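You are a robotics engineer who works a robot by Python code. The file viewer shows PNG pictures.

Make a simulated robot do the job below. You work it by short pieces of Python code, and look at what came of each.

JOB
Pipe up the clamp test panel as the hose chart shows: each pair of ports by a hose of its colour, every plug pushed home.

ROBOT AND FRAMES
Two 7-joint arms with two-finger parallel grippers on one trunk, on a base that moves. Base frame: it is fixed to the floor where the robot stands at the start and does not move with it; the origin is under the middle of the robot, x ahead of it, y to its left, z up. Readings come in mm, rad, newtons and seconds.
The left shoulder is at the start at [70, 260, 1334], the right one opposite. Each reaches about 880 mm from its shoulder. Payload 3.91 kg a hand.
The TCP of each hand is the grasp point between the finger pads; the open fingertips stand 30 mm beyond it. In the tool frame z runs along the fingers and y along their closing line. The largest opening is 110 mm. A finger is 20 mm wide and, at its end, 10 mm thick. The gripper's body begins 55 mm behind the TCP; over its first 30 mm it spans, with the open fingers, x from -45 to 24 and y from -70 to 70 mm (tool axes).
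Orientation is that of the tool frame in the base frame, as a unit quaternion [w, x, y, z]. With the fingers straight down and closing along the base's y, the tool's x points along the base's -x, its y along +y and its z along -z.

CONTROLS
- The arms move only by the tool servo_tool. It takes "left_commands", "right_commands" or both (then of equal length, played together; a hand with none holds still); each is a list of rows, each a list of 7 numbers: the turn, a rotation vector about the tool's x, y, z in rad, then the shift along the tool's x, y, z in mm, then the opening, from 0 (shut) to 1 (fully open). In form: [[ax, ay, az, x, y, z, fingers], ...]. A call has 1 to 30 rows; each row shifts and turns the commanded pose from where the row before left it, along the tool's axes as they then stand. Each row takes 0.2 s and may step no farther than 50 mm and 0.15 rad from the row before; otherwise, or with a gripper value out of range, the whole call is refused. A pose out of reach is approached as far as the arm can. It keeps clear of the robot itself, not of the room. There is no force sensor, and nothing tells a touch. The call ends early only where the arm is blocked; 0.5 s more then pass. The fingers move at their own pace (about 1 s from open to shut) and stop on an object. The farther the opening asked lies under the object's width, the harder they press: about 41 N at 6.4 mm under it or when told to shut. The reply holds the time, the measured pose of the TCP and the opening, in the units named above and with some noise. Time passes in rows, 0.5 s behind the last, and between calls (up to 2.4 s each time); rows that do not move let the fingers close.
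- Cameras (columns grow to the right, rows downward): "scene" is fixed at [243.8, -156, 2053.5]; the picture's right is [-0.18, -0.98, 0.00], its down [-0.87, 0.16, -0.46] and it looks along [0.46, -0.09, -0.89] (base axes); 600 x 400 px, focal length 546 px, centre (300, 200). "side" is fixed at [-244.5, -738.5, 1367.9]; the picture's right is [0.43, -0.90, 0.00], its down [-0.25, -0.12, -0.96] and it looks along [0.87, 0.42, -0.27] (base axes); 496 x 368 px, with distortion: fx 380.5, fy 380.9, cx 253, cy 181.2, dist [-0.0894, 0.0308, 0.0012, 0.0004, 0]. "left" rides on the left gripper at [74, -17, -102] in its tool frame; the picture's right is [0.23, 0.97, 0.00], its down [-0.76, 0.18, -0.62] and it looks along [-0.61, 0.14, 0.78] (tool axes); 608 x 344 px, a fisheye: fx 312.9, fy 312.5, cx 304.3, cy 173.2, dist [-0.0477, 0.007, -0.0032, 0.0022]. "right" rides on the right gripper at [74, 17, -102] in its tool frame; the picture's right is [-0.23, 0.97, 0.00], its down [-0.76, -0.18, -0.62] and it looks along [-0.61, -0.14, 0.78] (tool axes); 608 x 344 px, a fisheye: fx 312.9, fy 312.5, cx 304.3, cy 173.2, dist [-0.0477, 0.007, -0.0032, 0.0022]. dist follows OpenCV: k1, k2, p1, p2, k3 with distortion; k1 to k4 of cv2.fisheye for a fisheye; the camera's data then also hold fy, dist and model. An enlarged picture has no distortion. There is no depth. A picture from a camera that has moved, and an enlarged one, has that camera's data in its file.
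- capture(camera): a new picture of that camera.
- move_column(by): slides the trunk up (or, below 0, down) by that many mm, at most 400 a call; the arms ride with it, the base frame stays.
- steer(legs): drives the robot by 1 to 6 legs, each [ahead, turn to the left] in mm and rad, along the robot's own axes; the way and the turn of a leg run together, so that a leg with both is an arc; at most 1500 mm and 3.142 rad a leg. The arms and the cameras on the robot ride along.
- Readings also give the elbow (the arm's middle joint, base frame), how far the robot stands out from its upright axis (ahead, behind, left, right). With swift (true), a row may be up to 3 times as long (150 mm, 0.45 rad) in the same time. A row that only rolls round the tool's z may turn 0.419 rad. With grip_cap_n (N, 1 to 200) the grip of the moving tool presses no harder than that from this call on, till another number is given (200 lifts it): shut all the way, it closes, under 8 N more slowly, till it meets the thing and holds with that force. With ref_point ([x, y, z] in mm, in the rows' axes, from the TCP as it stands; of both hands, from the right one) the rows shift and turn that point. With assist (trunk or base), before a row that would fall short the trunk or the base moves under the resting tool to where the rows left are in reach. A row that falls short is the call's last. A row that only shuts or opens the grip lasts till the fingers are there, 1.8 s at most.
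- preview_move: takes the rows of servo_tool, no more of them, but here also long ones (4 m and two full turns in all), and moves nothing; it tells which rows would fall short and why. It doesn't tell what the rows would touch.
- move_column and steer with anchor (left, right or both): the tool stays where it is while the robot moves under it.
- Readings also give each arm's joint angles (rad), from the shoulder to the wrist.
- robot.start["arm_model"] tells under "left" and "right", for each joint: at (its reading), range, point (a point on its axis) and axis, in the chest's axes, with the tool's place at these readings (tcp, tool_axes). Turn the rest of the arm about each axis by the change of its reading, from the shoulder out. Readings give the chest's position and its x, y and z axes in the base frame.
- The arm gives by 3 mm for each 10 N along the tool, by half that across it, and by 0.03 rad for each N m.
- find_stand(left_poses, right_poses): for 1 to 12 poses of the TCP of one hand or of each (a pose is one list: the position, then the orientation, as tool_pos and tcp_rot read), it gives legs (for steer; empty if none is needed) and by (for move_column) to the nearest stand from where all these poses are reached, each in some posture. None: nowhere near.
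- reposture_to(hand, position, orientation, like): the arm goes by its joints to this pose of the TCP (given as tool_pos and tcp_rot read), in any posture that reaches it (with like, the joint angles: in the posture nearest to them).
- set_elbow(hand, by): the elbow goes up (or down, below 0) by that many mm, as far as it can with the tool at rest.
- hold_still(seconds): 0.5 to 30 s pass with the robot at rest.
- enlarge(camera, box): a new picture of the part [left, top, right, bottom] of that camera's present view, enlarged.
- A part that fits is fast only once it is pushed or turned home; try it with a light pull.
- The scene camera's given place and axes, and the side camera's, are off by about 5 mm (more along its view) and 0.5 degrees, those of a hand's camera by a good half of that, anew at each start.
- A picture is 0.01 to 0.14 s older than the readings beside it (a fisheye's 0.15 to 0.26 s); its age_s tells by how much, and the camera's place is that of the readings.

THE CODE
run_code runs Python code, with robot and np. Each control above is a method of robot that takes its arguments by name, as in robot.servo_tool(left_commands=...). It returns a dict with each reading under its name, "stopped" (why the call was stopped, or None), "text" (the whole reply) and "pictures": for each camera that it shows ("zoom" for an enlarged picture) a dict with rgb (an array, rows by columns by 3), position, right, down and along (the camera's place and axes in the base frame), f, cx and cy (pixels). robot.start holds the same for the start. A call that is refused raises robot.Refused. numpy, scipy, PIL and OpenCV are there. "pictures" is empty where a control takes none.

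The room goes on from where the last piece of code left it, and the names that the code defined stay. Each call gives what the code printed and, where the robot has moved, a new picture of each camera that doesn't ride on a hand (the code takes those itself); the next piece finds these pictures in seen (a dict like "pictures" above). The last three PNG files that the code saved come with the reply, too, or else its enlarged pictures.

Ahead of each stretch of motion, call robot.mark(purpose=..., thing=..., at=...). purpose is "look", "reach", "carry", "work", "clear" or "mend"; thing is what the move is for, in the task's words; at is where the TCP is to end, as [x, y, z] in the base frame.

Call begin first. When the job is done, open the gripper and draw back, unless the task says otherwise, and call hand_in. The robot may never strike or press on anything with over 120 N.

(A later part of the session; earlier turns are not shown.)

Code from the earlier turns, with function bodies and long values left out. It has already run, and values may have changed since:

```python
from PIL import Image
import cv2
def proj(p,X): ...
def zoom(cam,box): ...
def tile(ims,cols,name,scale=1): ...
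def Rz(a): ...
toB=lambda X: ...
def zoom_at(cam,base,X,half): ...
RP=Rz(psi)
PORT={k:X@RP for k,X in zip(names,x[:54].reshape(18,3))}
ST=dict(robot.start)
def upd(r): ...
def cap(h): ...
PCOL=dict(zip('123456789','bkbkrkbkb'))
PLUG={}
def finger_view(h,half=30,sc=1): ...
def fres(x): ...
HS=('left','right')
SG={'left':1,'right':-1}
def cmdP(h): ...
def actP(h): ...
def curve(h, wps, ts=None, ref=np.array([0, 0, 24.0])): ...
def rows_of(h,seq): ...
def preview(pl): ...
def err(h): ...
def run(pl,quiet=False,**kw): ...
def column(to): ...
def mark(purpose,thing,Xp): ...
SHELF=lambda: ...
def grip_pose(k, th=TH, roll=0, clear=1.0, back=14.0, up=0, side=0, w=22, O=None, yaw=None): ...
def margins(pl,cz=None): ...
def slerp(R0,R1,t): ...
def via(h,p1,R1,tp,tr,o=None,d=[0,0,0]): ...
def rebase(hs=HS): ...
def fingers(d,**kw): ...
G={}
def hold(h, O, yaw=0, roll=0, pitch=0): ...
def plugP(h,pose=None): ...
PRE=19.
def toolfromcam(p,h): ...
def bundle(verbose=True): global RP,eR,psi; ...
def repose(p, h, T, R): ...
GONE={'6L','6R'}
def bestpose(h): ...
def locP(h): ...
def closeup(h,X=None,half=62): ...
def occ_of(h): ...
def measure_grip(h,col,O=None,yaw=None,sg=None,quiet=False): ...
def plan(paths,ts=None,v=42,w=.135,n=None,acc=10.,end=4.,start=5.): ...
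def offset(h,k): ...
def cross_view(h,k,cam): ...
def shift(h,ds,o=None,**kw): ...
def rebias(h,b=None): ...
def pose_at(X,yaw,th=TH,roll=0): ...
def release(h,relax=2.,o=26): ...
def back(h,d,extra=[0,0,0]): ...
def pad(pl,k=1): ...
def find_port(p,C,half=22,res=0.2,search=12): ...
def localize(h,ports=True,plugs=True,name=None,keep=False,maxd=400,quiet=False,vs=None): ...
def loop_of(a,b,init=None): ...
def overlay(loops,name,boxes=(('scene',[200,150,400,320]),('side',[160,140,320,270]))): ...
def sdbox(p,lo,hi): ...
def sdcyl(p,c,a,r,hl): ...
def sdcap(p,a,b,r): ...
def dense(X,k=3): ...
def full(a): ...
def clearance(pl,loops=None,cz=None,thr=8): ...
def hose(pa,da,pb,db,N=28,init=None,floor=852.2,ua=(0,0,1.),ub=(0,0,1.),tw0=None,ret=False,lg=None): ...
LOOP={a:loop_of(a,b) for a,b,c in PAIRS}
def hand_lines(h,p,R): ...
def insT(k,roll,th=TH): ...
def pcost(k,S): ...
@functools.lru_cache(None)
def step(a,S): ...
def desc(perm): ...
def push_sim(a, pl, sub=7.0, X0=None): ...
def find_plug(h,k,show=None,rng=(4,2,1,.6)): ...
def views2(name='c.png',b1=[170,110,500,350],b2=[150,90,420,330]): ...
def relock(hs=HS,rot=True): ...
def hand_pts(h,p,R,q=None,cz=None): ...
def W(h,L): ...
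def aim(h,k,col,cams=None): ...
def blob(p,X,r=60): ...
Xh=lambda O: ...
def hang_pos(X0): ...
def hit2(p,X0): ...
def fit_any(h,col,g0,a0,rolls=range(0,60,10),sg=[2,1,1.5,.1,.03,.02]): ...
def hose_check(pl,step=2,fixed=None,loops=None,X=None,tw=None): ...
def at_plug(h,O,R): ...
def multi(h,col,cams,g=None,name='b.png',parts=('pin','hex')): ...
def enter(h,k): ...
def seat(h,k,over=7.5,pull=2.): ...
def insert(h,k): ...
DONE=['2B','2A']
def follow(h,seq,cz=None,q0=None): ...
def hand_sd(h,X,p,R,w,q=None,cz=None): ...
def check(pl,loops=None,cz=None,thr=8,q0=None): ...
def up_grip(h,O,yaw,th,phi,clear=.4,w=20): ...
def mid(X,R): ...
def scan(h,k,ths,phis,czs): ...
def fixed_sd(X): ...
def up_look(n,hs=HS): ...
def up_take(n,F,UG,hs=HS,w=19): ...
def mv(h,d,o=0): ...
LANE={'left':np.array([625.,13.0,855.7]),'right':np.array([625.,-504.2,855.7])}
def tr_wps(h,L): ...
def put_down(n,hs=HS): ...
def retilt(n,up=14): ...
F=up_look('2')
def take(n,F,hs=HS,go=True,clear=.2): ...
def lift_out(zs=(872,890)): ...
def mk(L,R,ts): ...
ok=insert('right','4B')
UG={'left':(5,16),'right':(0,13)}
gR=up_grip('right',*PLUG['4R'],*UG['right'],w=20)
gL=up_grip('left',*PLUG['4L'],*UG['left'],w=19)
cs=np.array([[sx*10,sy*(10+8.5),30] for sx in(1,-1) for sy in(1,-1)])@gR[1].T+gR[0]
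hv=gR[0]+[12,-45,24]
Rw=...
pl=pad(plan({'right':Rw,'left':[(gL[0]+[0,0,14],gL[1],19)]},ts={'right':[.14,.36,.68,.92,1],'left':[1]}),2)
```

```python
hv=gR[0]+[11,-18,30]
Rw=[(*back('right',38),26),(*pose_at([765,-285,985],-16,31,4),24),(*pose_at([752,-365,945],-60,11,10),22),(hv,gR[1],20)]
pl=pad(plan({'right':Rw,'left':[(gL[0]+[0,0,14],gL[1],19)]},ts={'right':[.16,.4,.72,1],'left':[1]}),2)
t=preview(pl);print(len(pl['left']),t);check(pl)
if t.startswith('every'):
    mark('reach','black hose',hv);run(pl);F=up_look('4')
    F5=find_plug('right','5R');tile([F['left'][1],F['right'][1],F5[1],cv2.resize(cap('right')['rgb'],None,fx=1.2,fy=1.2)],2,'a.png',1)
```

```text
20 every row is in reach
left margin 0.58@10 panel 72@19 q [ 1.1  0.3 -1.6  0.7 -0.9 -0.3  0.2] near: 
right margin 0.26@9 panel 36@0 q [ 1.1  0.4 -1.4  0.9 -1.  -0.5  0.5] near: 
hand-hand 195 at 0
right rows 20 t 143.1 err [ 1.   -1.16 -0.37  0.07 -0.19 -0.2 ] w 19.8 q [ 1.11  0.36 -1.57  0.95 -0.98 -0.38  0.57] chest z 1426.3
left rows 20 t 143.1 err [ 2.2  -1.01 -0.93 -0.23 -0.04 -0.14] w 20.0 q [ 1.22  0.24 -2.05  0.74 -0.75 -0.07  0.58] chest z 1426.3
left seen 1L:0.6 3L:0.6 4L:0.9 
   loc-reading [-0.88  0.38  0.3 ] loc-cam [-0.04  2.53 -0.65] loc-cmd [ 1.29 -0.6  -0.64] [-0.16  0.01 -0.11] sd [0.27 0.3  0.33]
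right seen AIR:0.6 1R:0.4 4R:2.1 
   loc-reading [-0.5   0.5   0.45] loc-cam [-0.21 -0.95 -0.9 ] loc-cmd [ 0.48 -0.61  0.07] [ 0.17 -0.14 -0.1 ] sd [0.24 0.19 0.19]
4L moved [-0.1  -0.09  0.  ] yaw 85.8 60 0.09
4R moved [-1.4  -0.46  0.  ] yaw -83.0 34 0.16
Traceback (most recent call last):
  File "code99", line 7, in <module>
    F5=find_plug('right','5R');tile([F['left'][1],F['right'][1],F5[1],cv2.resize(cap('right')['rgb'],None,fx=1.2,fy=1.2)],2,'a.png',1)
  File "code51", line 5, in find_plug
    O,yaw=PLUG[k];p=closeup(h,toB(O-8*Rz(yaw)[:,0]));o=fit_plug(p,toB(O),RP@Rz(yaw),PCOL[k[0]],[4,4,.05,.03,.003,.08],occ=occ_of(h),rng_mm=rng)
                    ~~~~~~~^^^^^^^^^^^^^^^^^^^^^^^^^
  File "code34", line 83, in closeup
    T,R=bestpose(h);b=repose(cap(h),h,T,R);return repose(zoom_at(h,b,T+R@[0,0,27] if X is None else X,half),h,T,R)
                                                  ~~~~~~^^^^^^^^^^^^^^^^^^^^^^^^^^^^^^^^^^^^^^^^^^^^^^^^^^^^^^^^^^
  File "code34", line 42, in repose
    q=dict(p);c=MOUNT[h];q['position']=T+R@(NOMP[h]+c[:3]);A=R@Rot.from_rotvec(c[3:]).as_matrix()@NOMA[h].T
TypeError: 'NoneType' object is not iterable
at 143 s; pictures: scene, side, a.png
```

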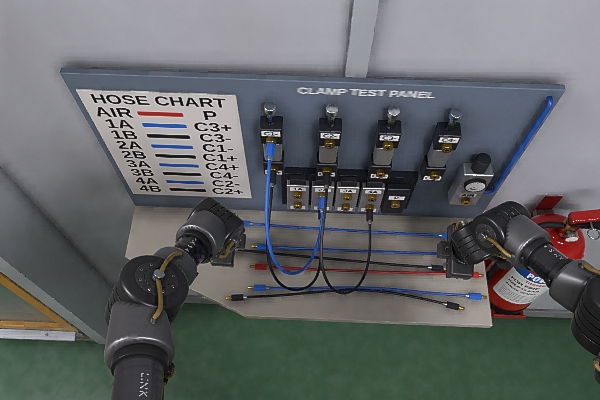

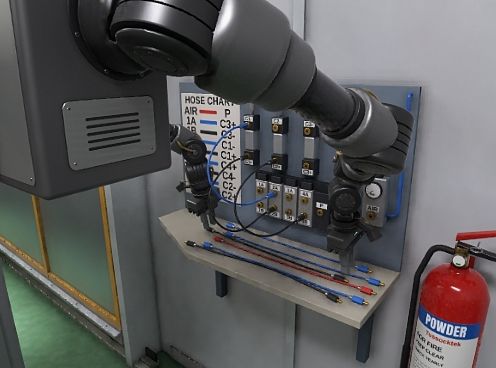

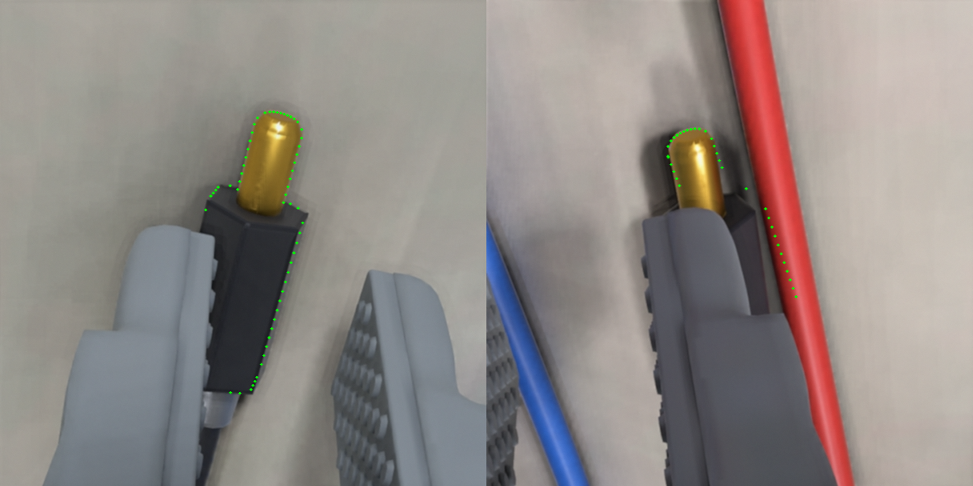

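```python
def topview(p,x0,x1,s0,s1,z=853.,k=6):
    xs=np.arange(x1,x0,-1/k);ss=np.arange(s1,s0,-1/k);Xg=np.stack([np.repeat(xs,len(ss)),np.tile(ss,len(xs)),np.full(len(xs)*len(ss),z)],1)
    uv=proj(p,Xg@RP.T).reshape(len(xs),len(ss),2).astype(np.float32)
    im=cv2.remap(p['rgb'],uv[...,0],uv[...,1],cv2.INTER_CUBIC)
    for x_ in range(int(np.ceil(x0/10))*10,int(x1),10):
        r_=int((x1-x_)*k);im[r_:r_+1,::3]=(0,255,0);cv2.putText(im,str(x_),(2,r_-2),0,.4,(255,255,0),1)
    for s_ in range(int(np.ceil(s0/10))*10,int(s1),10):
        c_=int((s1-s_)*k);im[::3,c_:c_+1]=(0,255,0);cv2.putText(im,str(s_),(c_+2,12),0,.35,(255,255,0),1)
    return im
print(toB(np.array([100.,0,0])),RP@[100.,0,0])
pr=closeup('right',toB(np.array([740,-445,853.])),half=100)
ps=zoom('scene',[410,235,500,295])
tile([topview(pr,700,795,-510,-380,z=852.3),topview(ps,700,795,-510,-380,z=852.3)],2,'a.png')
```

```text
[ 97.732 -21.178   0.   ] [ 97.732 -21.178   0.   ]
at 143 s; pictures: a.png
```

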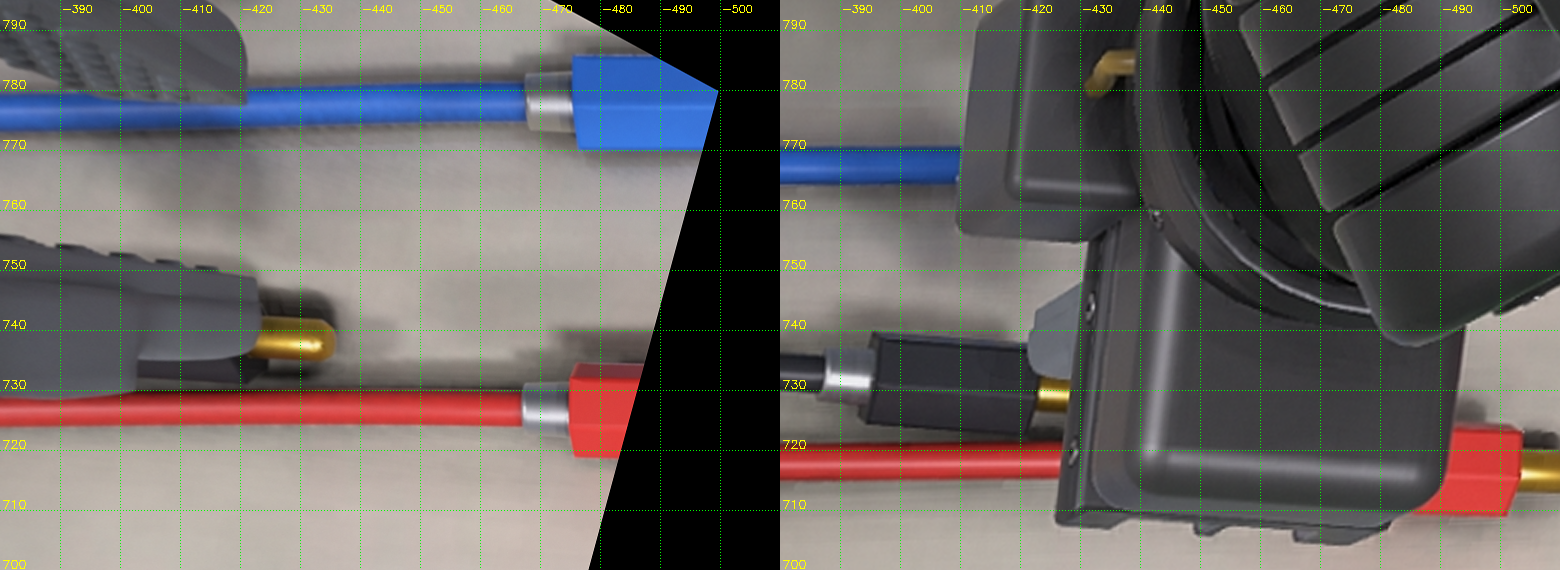

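```python
relock()
UG={'left':(5,12),'right':(0,8)}
F['right']=([np.array([737.9,-423.2,855.7]),np.radians(-93.)],None)
gR=up_grip('right',*F['right'][0],*UG['right'],clear=.5,w=21);gL=up_grip('left',*F['left'][0],*UG['left'],clear=-.1,w=19)
cs=np.array([[sx*10,sy*(10.5+8.5),30] for sx in(1,-1) for sy in(1,-1)])@gR[1].T+gR[0];print(np.round(cs,1))
o=lambda d:(gR[0]+d,gR[1],21)
seq=[o([12.5,-27,24]),o([13.5,-38,16]),o([13.5,-42.5,8]),o([13.5,-42.5,2]),o([11,-42.5,.2]),o([3,-42.5,0]),o([-1.5,-41,0]),o([-1.7,-32,0]),o([-1.2,-20,0]),o([-.6,-8,0]),o([0,0,0]),o([0,0,0]),o([0,0,0])]
R0=cmdP('right')[1]
seq[0]=(seq[0][0]+[-1.2,0,0],slerp(R0,gR[1],.5),21)
pL=plan({'left':[(gL[0]+[0,0,5],gL[1],19),(*gL,19)]},n=11)['left'];pl={'right':seq,'left':pL+[pL[-1]]*2}
t=preview(pl);print(t,np.round(cmdP('right')[0]-gR[0],1));check(pl)
if t.startswith('every'):
    mark('reach','black hose',gR[0]);run(pl)
    for h in HS: localize(h)
    tile([closeup(h,half=55)['rgb'] for h in HS],2,'a.png')
```

```text
[[ 719.8 -418.2  849.7]
 [ 757.4 -420.2  855. ]
 [ 720.8 -398.3  849.7]
 [ 758.4 -400.2  855. ]]
every row is in reach [  8.8 -18.4  31. ]
left margin 0.34@12 panel 64@7 q [ 1.1  0.1 -1.8  0.4 -0.9 -0.   0.2] near: 
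right margin 0.45@1 panel 36@1 q [ 1.1  0.2 -1.5  0.7 -1.  -0.3  0.5] near: 
hand-hand 364 at 10
right rows 13 t 146.1 err [-2.18  0.57  0.66 -0.14 -0.11 -0.1 ] w 20.7 q [ 1.08  0.24 -1.58  0.72 -1.   -0.29  0.5 ] chest z 1426.3
left rows 13 t 146.1 err [ 0.04 -0.6   0.97 -0.23 -0.03  0.13] w 20.0 q [ 1.18  0.12 -2.1   0.48 -0.78  0.11  0.48] chest z 1426.3
left seen 1L:1.2 4L:0.9 8L:3.9 
   loc-reading [0.02 0.51 0.18] loc-cam [ 0.7   0.24 -0.49] loc-cmd [ 0.12 -0.09  1.16] [-0.22 -0.16  0.2 ] sd [0.26 0.25 0.31]
right seen 1R:1.2 4R:0.8 
   loc-reading [0.78 0.01 0.36] loc-cam [-0.26 -1.27 -0.68] loc-cmd [-1.39  0.54  1.01] [-0.26 -0.13  0.01] sd [0.28 0.24 0.32]
at 146 s; pictures: scene, side, a.png
```

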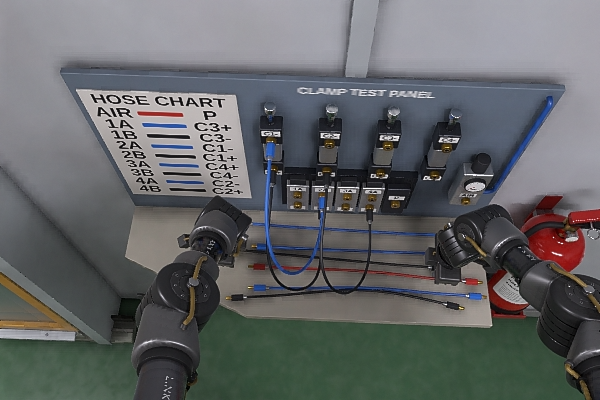

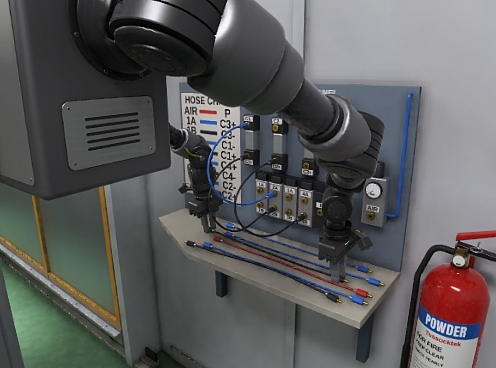

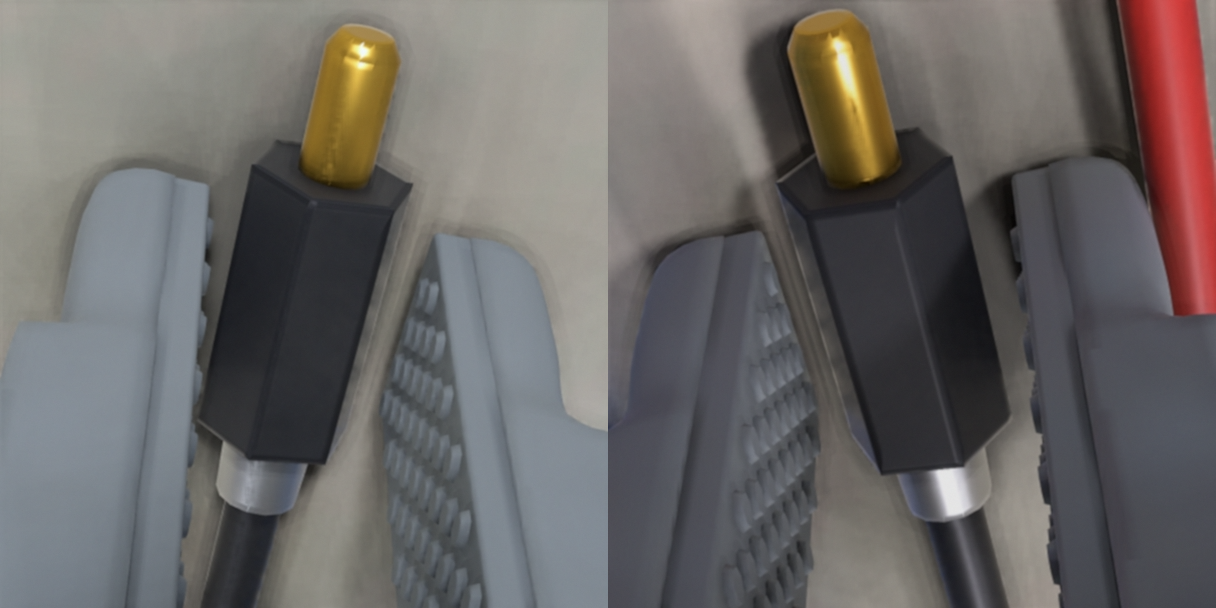

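```python
def up_meas(n,F,hs=HS):
    ims=[]
    for h in hs:
        k=n+h[0].upper();GONE.add(k);localize(h,quiet=True);T,R=bestpose(h);O,yaw=F[h][0];g0=(toB(O)-T)@R;g0[1]=0;a0=R.T@RP@Rz(yaw)[:,0];a0[1]=0
        G[h],o=fit_any(h,PCOL[n],g0,a0,rolls=range(-30,31,15),sg=[1.5,1,.6,.1,.02,.02]);ims.append(o['big']);print('   lifted by',np.round(plugP(h,locP(h))[0]-O,1))
    tile(ims,2,'a.png',.8)
pl={'left':[mv('left',[0,0,-1.3],0)]*2,'right':[mv('right',[1.0,0,-1.5],0)]*2}
run(pl);up_meas('4',F)
```

```text
left rows 2 t 147.2 err [-1.11 -0.96  2.67 -0.23 -0.03  0.13] w 13.3 q [ 1.18  0.12 -2.11  0.46 -0.78  0.12  0.48] chest z 1426.3
right rows 2 t 147.2 err [-1.02  0.36  2.15 -0.07 -0.03 -0.1 ] w 14.0 q [ 1.08  0.23 -1.58  0.7  -1.   -0.28  0.48] chest z 1426.3
left roll 15 plug in tool [13.049 -0.257 30.473] axis [ 0.996 -0.003  0.094] rms 0.07 sd [0.174 0.21  0.481 0.057 0.014 0.009]
   lifted by [-0.7 -0.1 -0.2]
right roll -15 plug in tool [15.013 -0.128 27.189] axis [ 1.    -0.     0.012] rms 0.08 sd [0.208 0.201 0.462 0.047 0.012 0.009]
   lifted by [ 0.1 -0.3 -0.1]
at 147 s; pictures: scene, side, a.png
```

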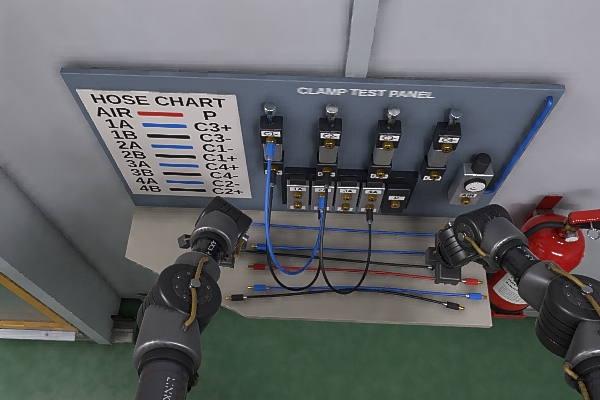

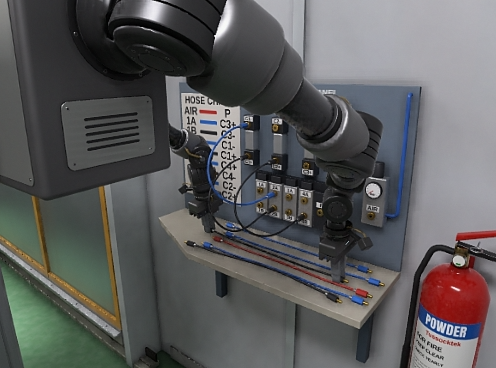

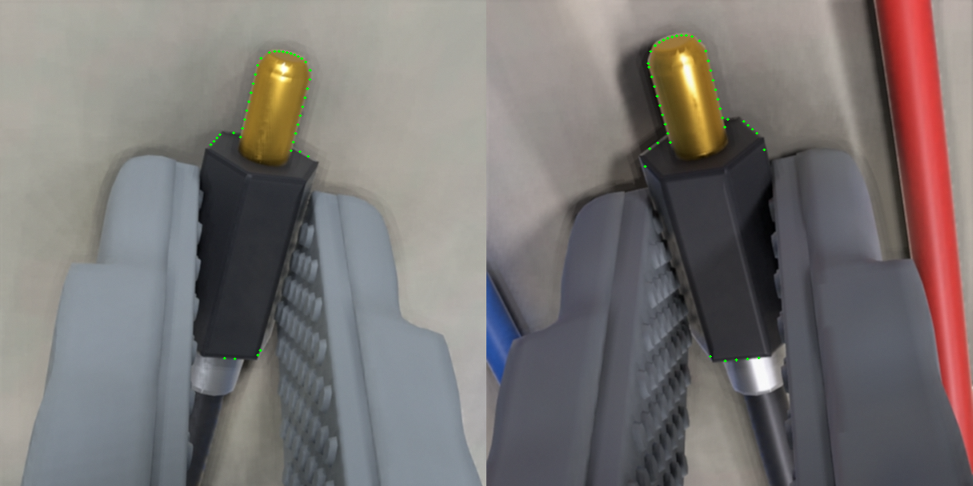

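```python
print(LANE)
def to_lane(n,zc=903,sL=None,xm=None):
    OL,OR=[plugP(h,cmdP(h))[0] for h in HS];pa={};EL,ER=np.array([625,12.3,865.]),np.array([625,-503.5,865.])
    def pair(f,fs,z,ch):
        a=OL+(EL-OL)*[f,fs,0];b=OR+(ER-OR)*[f,fs,0];a[2]=b[2]=z;d=(a-b)/np.linalg.norm(a-b);m=(a+b)/2;return m+d*ch/2,m-d*ch/2
    S=[pair(0,0,872,515),pair(.12,.05,zc-8,512),pair(.5,.35 if sL is None else sL,zc,510),pair(.93,.9,zc-10,512),(EL,ER)];fr=[0,.15,.55,.95,1]
    for j,h in enumerate(HS):
        p0,R0=cmdP(h);a=plugP(h,(p0,R0))[1];dy=np.pi/2*SG[h]-np.arctan2(a[1],a[0]);pa[h]=[]
        for s_,f in zip(S,fr): R=Rz(dy*f)@R0;pa[h].append((s_[j]-R@G[h][0],R,0))
    return pa
relock()
pl=pad(plan(to_lane('4'),v=34),2);t=preview(pl);print(len(pl['left']),t);check(pl)
print([round(np.linalg.norm(plugP('left',a)[0]-plugP('right',b)[0])) for a,b in zip(pl['left'],pl['right'])])
print([round(plugP('left',a)[0][2]) for a in pl['left']])
```

```text
{'left': array([625. ,  13. , 855.7]), 'right': array([ 625. , -504.2,  855.7])}
11 every row is in reach
left margin 0.38@6 panel 68@1 q [ 1.1  0.4 -1.8  1.4 -1.  -0.6  0.9] near: 4:5 2A/wrist, 5:3 2B/body, 6:-2 2B/body, 7:2 2B/body, 8:6 2B/body, 9:6 2B/body, 10:6 2B/body
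right margin 0.33@3 panel 53@1 q [ 1.   0.7 -1.6  1.4 -1.  -0.5  0.7] near: 
hand-hand 345 at 4
[516, 514, 510, 511, 512, 513, 514, 515, 516, 516, 516]
[865, 884, 898, 902, 902, 899, 891, 874, 865, 865, 865]
at 147 s; pictures: scene, side
```

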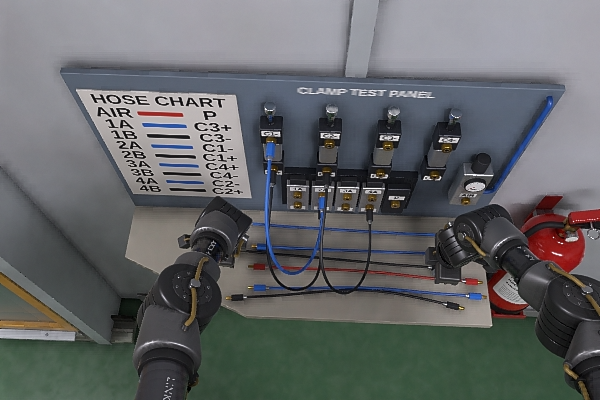

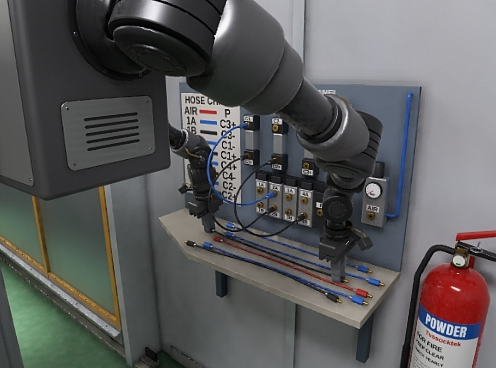

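```python
pl=pad(plan(to_lane('4',zc=906,sL=.25),v=28,acc=6,start=3),2);t=preview(pl);print(len(pl['left']),t)
if t.startswith('every'):
    mark('carry','black hose',pl['left'][-1][0]);run(pl);ims=[]
    for h in HS:
        localize(h);g,o=fit_any(h,PCOL['4'],G[h][0],G[h][1][:,0],rolls=range(-30,31,15),sg=[1.5,1,.6,.1,.02,.02]);G[h]=g;ims.append(o['big']);print(h,[np.round(v,2) for v in plugP(h,locP(h))])
    tile(ims,2,'a.png',.8)
```

```text
14 every row is in reach
left rows 14 t 150.6 err [ 1.38 -0.64 -3.54  0.02 -0.21 -0.44] w 13.3 q [ 1.21  0.32 -2.    1.39 -0.93 -0.47  1.01] chest z 1427.5
right rows 14 t 150.6 err [ 0.61 -1.17 -2.38 -0.2   0.26  0.18] w 14.0 q [ 0.97  0.65 -1.54  1.42 -1.03 -0.5   0.66] chest z 1427.5
left seen 1B:0.3 3L:1.1 5L:6.2 7L:1.6 
   loc-reading [0.79 1.21 0.39] loc-cam [ 0.03  1.47 -0.43] loc-cmd [ 2.15  0.58 -3.15] [ 0.03 -0.18 -0.39] sd [0.28 0.28 0.31]
left roll 15 plug in tool [12.965 -0.234 30.695] axis [0.995 0.003 0.101] rms 0.08 sd [0.166 0.207 0.468 0.058 0.013 0.008]
left [array([627.33,  12.81, 861.64]), array([ 0.01,  1.  , -0.01])]
right seen 1R:1.1 3R:1.2 7R:2.2 
   loc-reading [ 1.16  0.82 -0.44] loc-cam [-0.17 -0.83 -0.66] loc-cmd [ 1.77 -0.35 -2.82] [-0.21  0.27  0.19] sd [0.44 0.28 0.35]
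right roll -15 plug in tool [14.939 -0.179 27.349] axis [ 1.    -0.003  0.018] rms 0.05 sd [0.2   0.201 0.46  0.047 0.012 0.009]
right [array([ 626.88, -503.79,  862.08]), array([ 0.01, -1.  , -0.01])]
at 151 s; pictures: scene, side, a.png
```

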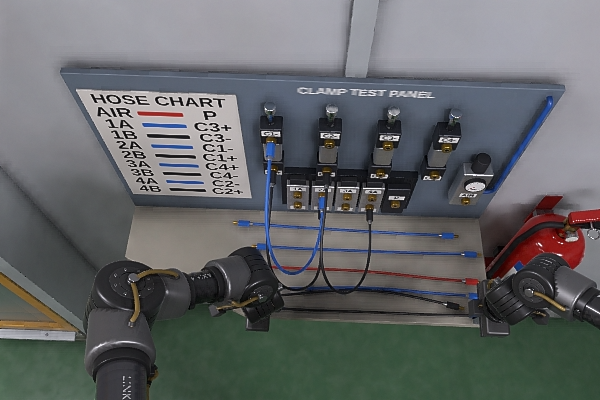

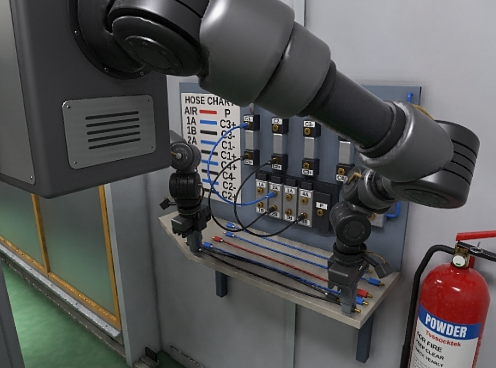

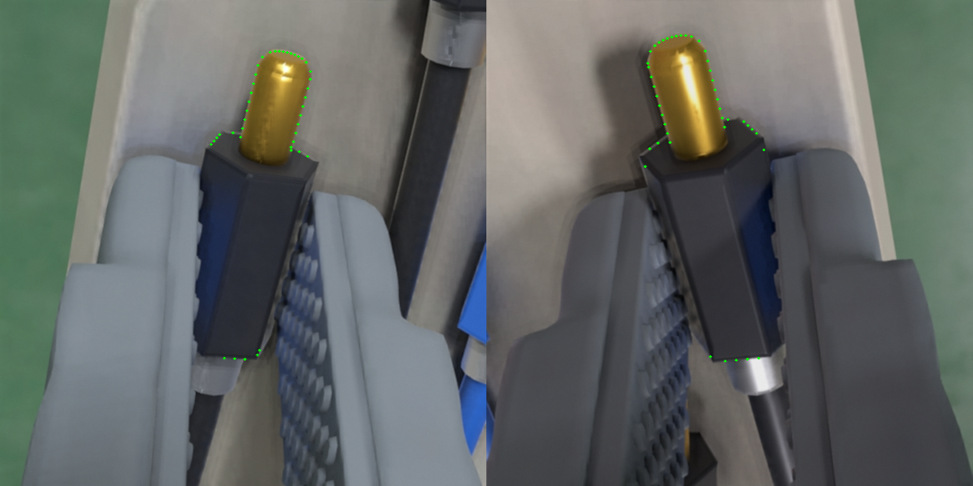

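```python
def lower(n):
    pl={}
    for h in HS:
        O=plugP(h,locP(h))[0];d=LANE[h]+[.5,.15*SG[h],.5]-O;pl[h]=[mv(h,d*[.8,1,.55]),mv(h,d),mv(h,d)]
    mark('carry',NAME[n]+' hose',pl['left'][-1][0]);run(pl)
    for h in HS: localize(h,quiet=True);print(h,np.round(plugP(h,locP(h))[0],1))
NAME={'1':'blue','3':'blue','7':'blue','4':'black','8':'black','5':'red'}
lower('4')
if all(abs(plugP(h,locP(h))[0][2]-856)<2.5 for h in HS):
    put_down('4');pl=retilt('4');print(len(pl['left']),preview(pl));check(pl)
```

```text
left rows 3 t 151.5 err [ 0.05 -1.05 -2.5   0.02 -0.21 -0.44] w 13.3 q [ 1.2   0.32 -2.    1.38 -0.92 -0.48  1.01] chest z 1427.5
right rows 3 t 151.5 err [ 0.96 -0.62 -3.41 -0.2   0.26  0.18] w 14.0 q [ 0.96  0.65 -1.54  1.41 -1.02 -0.5   0.65] chest z 1427.5
left [624.2  12.6 856.7]
right [ 625.7 -504.1  857.2]
13 every row is in reach
left margin 0.00@9 panel 69@10 q [ 0.9 -0.2 -1.2  0.3 -1.3 -1.3  0.4] near: 0:7 2B/body, 1:2 2B/body, 2:-3 2B/body, 3:-5 2B/body, 4:-10 2B/body, 5:-15 2B/body, 6:-18 2B/body, 7:-17 2B/body, 8:-20 4B/wrist, 9:-27 4B/wrist, 10:-32 4B/wrist, 11:-32 4B/wrist, 12:-32 4B/wrist
right margin 0.02@7 panel 69@10 q [ 1.1 -0.  -2.2  0.8 -1.4 -0.3  1.1] near: 
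hand-hand 22 at 8
at 152 s; pictures: scene, side, 1171_zoom.png, 1172_zoom.png, 1173_zoom.png
```

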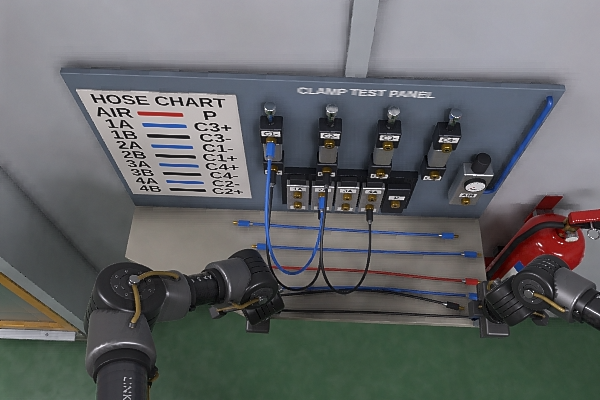

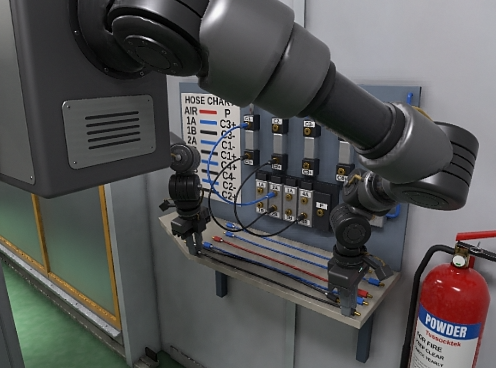

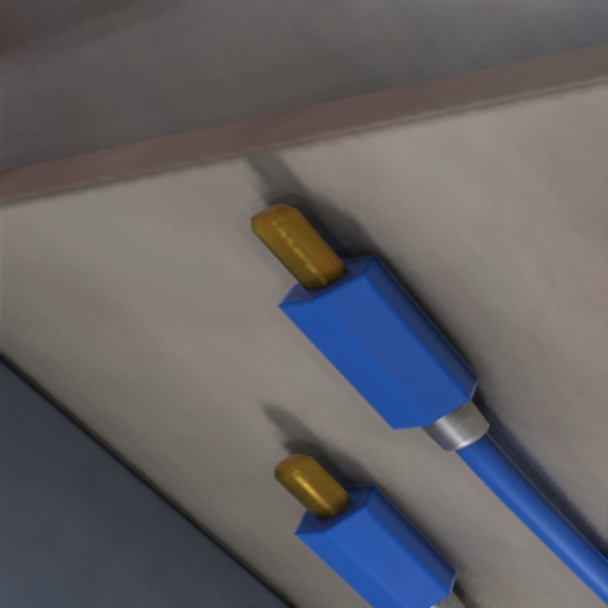

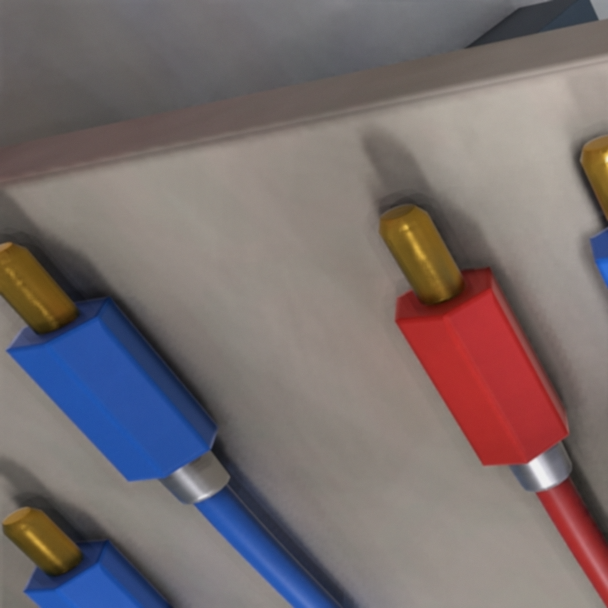

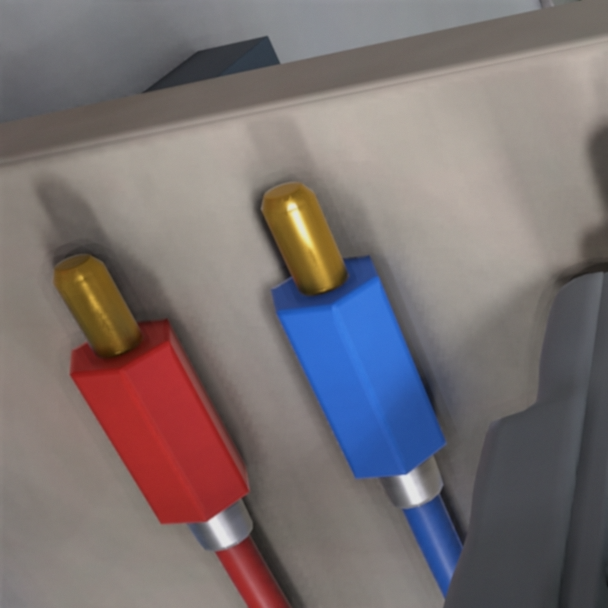

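```python
mark('reach','black hose',pl['left'][-1][0]);run(pl);F=up_look('4')
```

```text
left rows 13 t 156.5 err [-0.21  0.44 -3.52 -0.13 -0.19 -0.45] w 21.7 q [ 0.78 -0.09 -0.82  0.57 -1.16 -1.71  0.16] chest z 1424.2
right rows 13 t 156.5 err [-0.2  -2.13 -0.66  0.28  0.06  0.31] w 21.3 q [ 1.13  0.   -2.17  0.78 -1.47 -0.33  1.06] chest z 1424.2
left seen 1L:1.6 3L:1.9 5L:5.1 7L:1.2 8L:4.3 
   loc-reading [1.55 0.23 0.44] loc-cam [ 0.93  0.88 -1.16] loc-cmd [ 1.31  0.68 -3.06] [-0.08 -0.11 -0.46] sd [0.33 0.29 0.36]
right seen 1R:0.3 3R:1.6 7R:2.2 
   loc-reading [ 1.51  2.11 -0.43] loc-cam [ 1.08  0.03 -0.19] loc-cmd [ 1.35 -0.02 -1.09] [ 0.26 -0.07  0.3 ] sd [0.36 0.31 0.35]
4L moved [ 0.12  0.47 -0.  ] yaw 91.9 58 0.14
4R moved [-1.22 -0.41 -0.  ] yaw -90.8 57 0.07
at 156 s; pictures: scene, side, a.png
```

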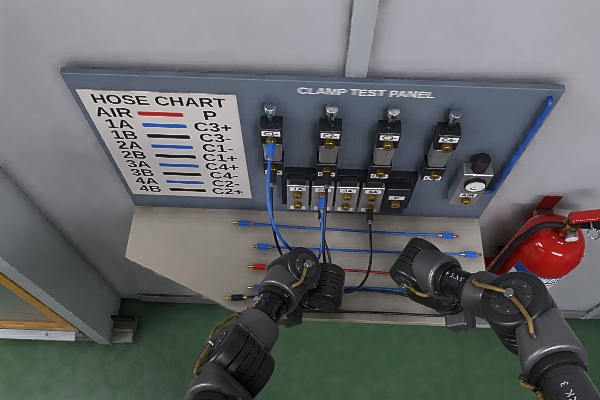

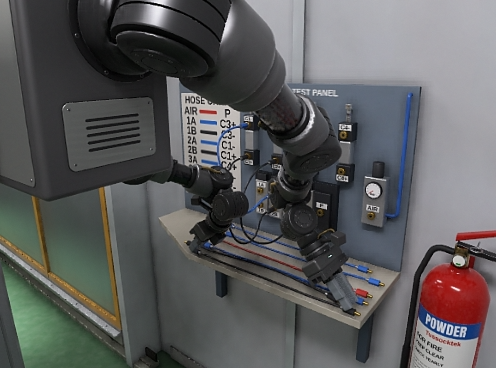

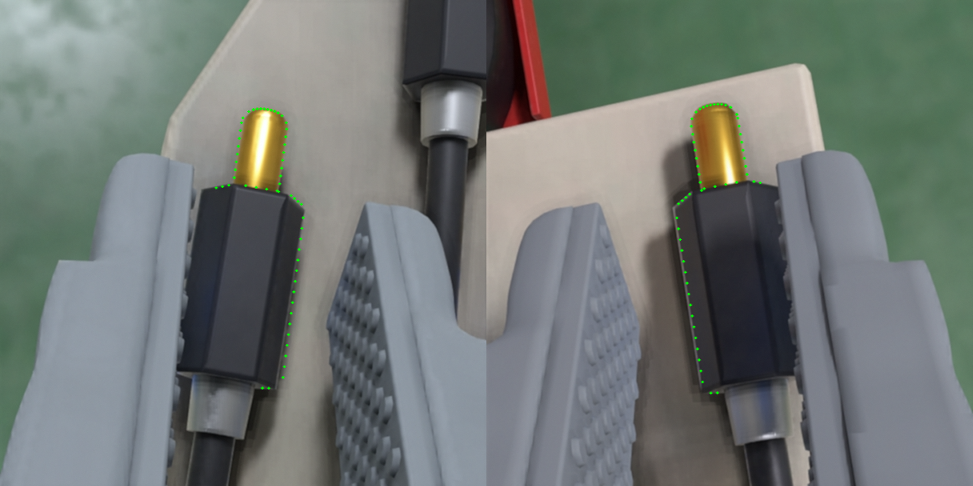

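```python
take('4',F)
```

```text
every row is in reach
left rows 6 t 158.4 err [-2.17 -0.49  1.09 -0.08 -0.06  0.28] w 14.2 q [ 0.79 -0.11 -0.87  0.51 -1.04 -1.64  0.09] chest z 1425.2
right rows 6 t 158.4 err [-1.82 -0.16  1.04 -0.42  0.29 -0.13] w 13.9 q [ 1.09 -0.05 -2.19  0.64 -1.44 -0.3   1.  ] chest z 1425.2
left seen 1L:1.7 3L:2.3 7L:1.0 8L:4.1 
   loc-reading [ 1.79 -0.57  0.06] loc-cam [ 0.07  0.78 -1.14] loc-cmd [-0.33 -1.08  1.13] [-0.14 -0.1   0.18] sd [0.31 0.28 0.36]
left plug in tool [ 6.965  0.046 38.273] axis [0.745 0.008 0.667] fit [ 0.06 -0.05 -0.  ] [ 0.1 -0.  -0.4] 39 0.07
right seen 1R:0.5 3R:1.8 7R:1.7 
   loc-reading [ 1.72  1.23 -0.4 ] loc-cam [-0.11 -0.69 -0.65] loc-cmd [-0.08  1.04  0.66] [-0.52  0.28 -0.06] sd [0.34 0.3  0.34]
right plug in tool [ 7.14  -0.298 38.024] axis [ 0.737 -0.004  0.676] fit [ 0.12  0.3  -0.  ] [ 0.3 -0.   0.2] 37 0.09
at 158 s; pictures: scene, side, a.png
```

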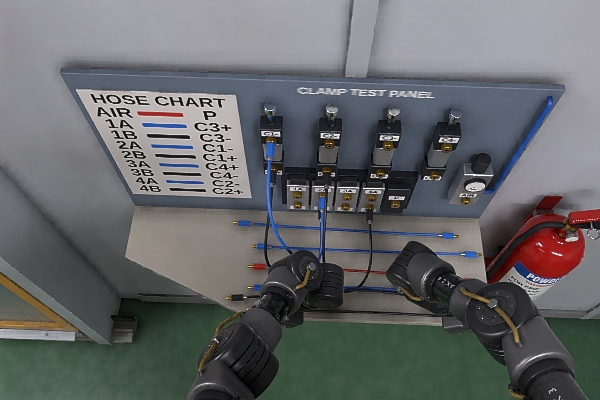

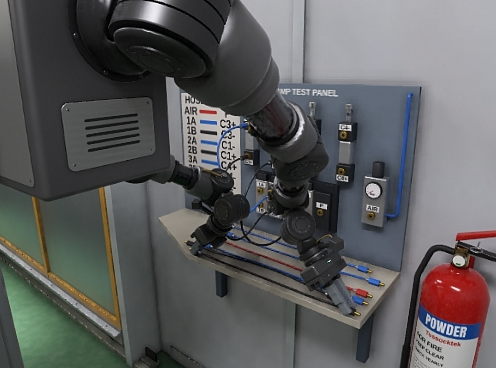

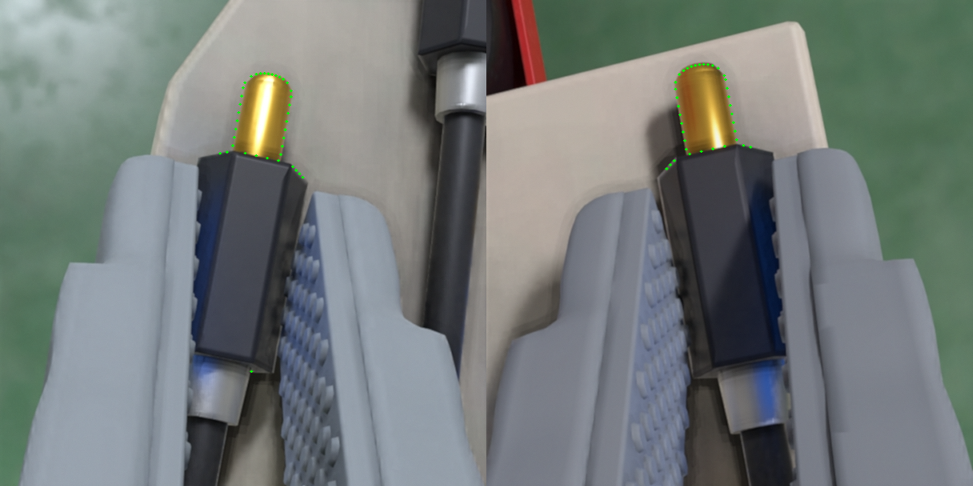

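```python
relock()
print(np.round(LOOP['4B'][::3]))
A,B=PORT['3B'],PORT['C4-']
L=[([625,9,874],76,-14),([612,0,897],44,-20),([596,-45,965],10,-14),([590,-200,1035],0,2),([670,-250,1035],0,14),([755,-212,985],0,15),(A-[34,0,0],0,15),(A-[PRE,0,0],0,15)]
Rr=[([623,-478,873],-77,5),([614,-425,897],-45,8),([606,-410,975],-14,4),([620,-450,1110],0,3),([680,-430,1185],0,2),([755,-372,1210],0,0),(B-[34,0,0],),(B-[PRE,0,0],)]
ts=[.08,.18,.32,.52,.68,.86,.96,1]
pl=mk(L,Rr,ts);print(len(pl['left']),preview(pl));check(pl);Xs=hose_check(pl)
```

```text
[[ 797. -242.  959.]
 [ 749. -242.  954.]
 [ 702. -235.  947.]
 [ 660. -214.  951.]
 [ 633. -182.  973.]
 [ 633. -152. 1008.]
 [ 656. -134. 1046.]
 [ 692. -130. 1077.]
 [ 734. -133. 1099.]
 [ 781. -137. 1111.]]
28 every row is in reach
left margin -0.03@18 panel 54@25 q [ 1.2 -0.2 -1.7  0.7 -0.8 -0.9 -1. ] near: 0:-34 4B/wrist, 1:-22 4B/wrist, 2:-13 2B/body, 3:-13 2B/body, 4:-4 2B/body, 5:4 2B/rail
right margin 0.01@2 panel 56@0 q [ 1.9  0.4 -2.   1.7 -1.1 -0.5 -0.2] near: 
hand-hand 18 at 19
1: ch441 z837 tw-0.0 hand36 2B:106 | 3: ch423 z815 tw-0.1 hand42 2B:103 | 5: ch398 z825 tw-0.2 hand42 2B:101 | 7: ch378 z841 tw-0.2 hand41 2B:103 | 9: ch373 z868 tw-0.2 hand40 2B:95 | 11: ch363 z904 tw-0.2 hand40 2B:81 | 13: ch333 z955 tw-0.0 hand41 2B:72 | 15: ch292 z993 tw0.2 hand42 4B:77 | 17: ch252 z1019 tw0.8 hand38 4B:95 | 19: ch234 z1027 tw1.6 hand35 4B:90 | 21: ch265 z996 tw2.0 hand28 4B:46 | 23: ch297 z962 tw2.2 hand21 4B:25 | 25: ch301 z958 tw2.2 hand20 4B:31 | 27: ch301 z958 tw2.2 hand20 4B:31
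at 158 s; pictures: scene, side
```

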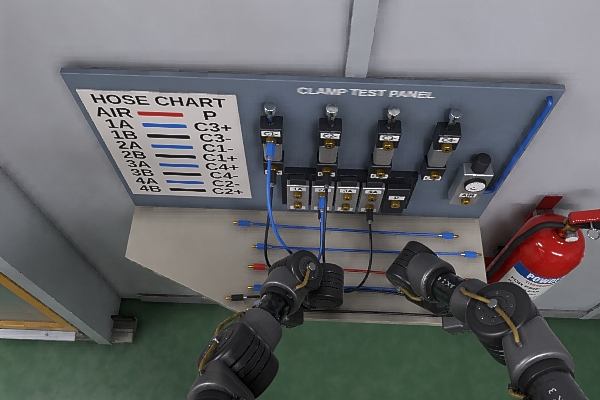

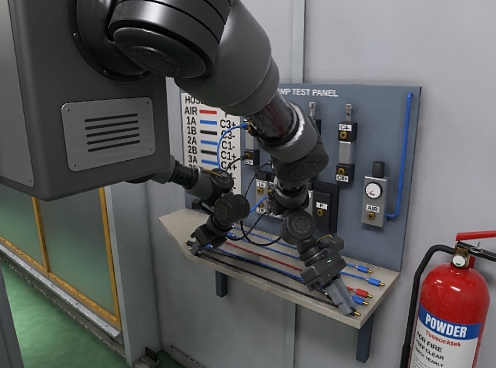

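```python
L=[([625,9,874],76,-14),([612,0,897],44,-20),([596,-45,968],10,-14),([592,-165,1045],0,-2),([668,-220,1042],0,7),([755,-205,987],0,14),(A-[34,0,0],0,15),(A-[PRE,0,0],0,15)]
Rr=[([623,-478,873],-77,5),([614,-425,897],-45,8),([606,-408,975],-14,4),([625,-450,1120],0,5),([690,-455,1195],0,6),([758,-390,1211],0,2),(B-[34,0,0],),(B-[PRE,0,0],)]
pl=mk(L,Rr,ts);print(len(pl['left']),preview(pl));check(pl);Xs=hose_check(pl)
```

```text
28 every row is in reach
left margin 0.06@14 panel 54@25 q [ 1.2 -0.2 -1.8  0.7 -0.8 -0.9 -1. ] near: 0:-34 4B/wrist, 1:-23 4B/wrist, 2:-12 2B/body, 3:-14 2B/body, 4:-6 2B/body, 5:3 2B/rail
right margin 0.01@2 panel 56@0 q [ 1.8  0.4 -2.   1.7 -1.1 -0.5 -0.3] near: 
hand-hand 60 at 3
1: ch441 z837 tw-0.0 hand36 2B:106 | 3: ch424 z815 tw-0.1 hand42 2B:103 | 5: ch399 z824 tw-0.2 hand42 2B:101 | 7: ch380 z840 tw-0.2 hand41 2B:103 | 9: ch372 z865 tw-0.2 hand40 2B:96 | 11: ch363 z899 tw-0.2 hand40 2B:82 | 13: ch339 z951 tw-0.1 hand41 2B:69 | 15: ch313 z1006 tw0.2 hand42 4B:82 | 17: ch287 z1035 tw0.7 hand37 4B:82 | 19: ch281 z1039 tw1.3 hand32 4B:74 | 21: ch287 z999 tw1.9 hand25 4B:45 | 23: ch299 z962 tw2.2 hand20 4B:26 | 25: ch301 z958 tw2.2 hand20 4B:31 | 27: ch301 z958 tw2.2 hand20 4B:31
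at 158 s; pictures: scene, side
```

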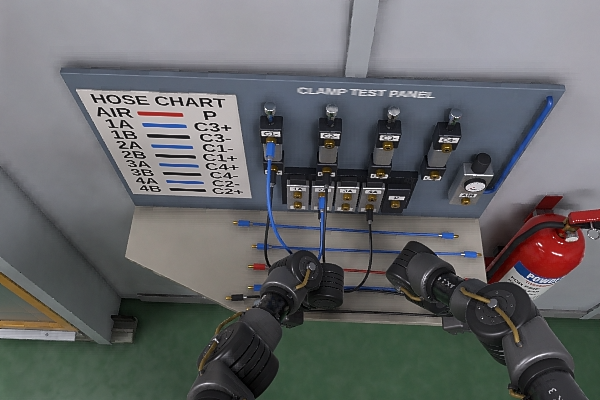

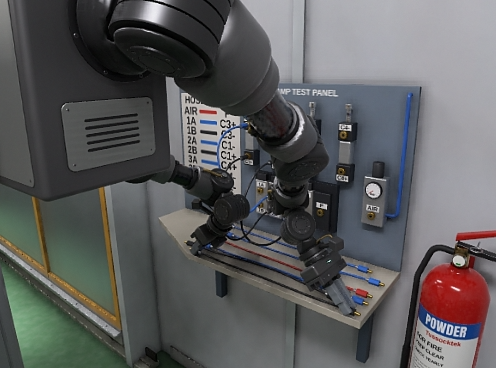

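```python
mark('carry','black hose to ports 3B and C4-',pl['left'][-1][0]);run(pl)
print([ST[h+'_gripper_width'] for h in HS])
if min(ST[h+'_gripper_width'] for h in HS)>10: d=aim('left','3B',PCOL['4'])
```

```text
left rows 28 t 164.3 err [ 0.02  0.74 -3.02  0.14  0.09 -0.  ] w 14.2 q [ 1.24 -0.29 -2.05  0.66 -0.85 -0.65 -0.73] chest z 1426.2
right rows 28 t 164.3 err [-0.47 -1.58  0.75  0.24 -0.16 -0.17] w 13.9 q [ 1.87  0.37 -2.01  1.71 -1.05 -0.5  -0.23] chest z 1426.2
[14.2, 13.9]
left seen P:0.1 1A:0.7 3A:0.6 4A:0.2 3B:0.2 1R:0.9 
   loc-reading [-0.22 -2.03  0.69] loc-cam [ 0.65 -0.89 -0.05] loc-cmd [-0.21 -1.28 -2.34] [ 0.18  0.13 -0.01] sd [0.14 0.14 0.11]
left plug in tool [ 6.937 -0.218 38.247] axis [0.745 0.005 0.667] fit [-0.04  0.26 -0.  ] [-1.1 -0.   0.2] 38 0.1
   left front-port [-19.26  -1.01  -2.3 ] tip [-6.36 -0.98 -2.32] axis deg (y,z) [ 0.1 -0.1]
at 164 s; pictures: scene, side, b.png
```

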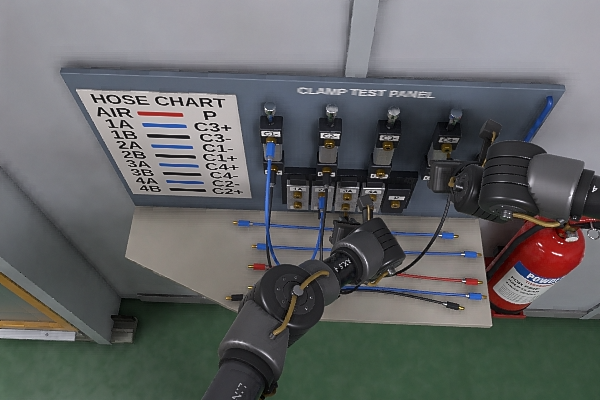

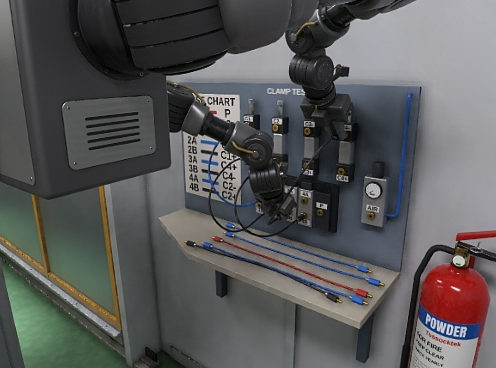

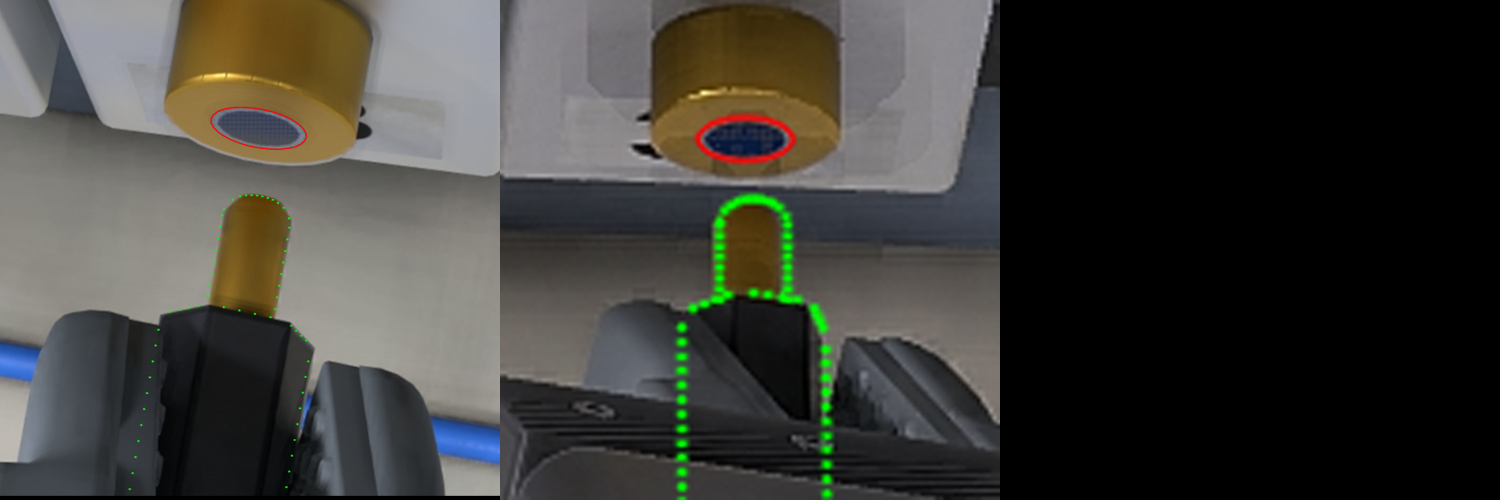

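```python
ok=insert('left','3B');print(ok)
Image.open('b.png').save('a.png')
if ok: d=aim('right','C4-',PCOL['4'])
```

```text
entered: front [-9.15  0.07  0.66]
pressed: front [0.28 0.05 0.7 ] w 14.2
pulled: front [0.22 0.09 0.62]
True
right seen C2-:0.1 C3-:0.7 C4-:0.3 C3+:0.7 AIR:0.6 
   loc-reading [-0.84 -0.63 -0.14] loc-cam [ 0.3  -0.67 -1.25] loc-cmd [ 0.27 -2.94 -0.59] [ 0.21 -0.17 -0.3 ] sd [0.19 0.17 0.17]
right plug in tool [ 7.218 -0.235 38.097] axis [ 0.737 -0.002  0.676] fit [ 0.11 -0.06 -0.  ] [ 6.9 -0.  -0.1] 32 0.12
   right front-port [-18.6   -3.06  -0.55] tip [-5.7  -3.15 -0.51] axis deg (y,z) [-0.4  0.2]
at 168 s; pictures: scene, side, a.png, b.png
```

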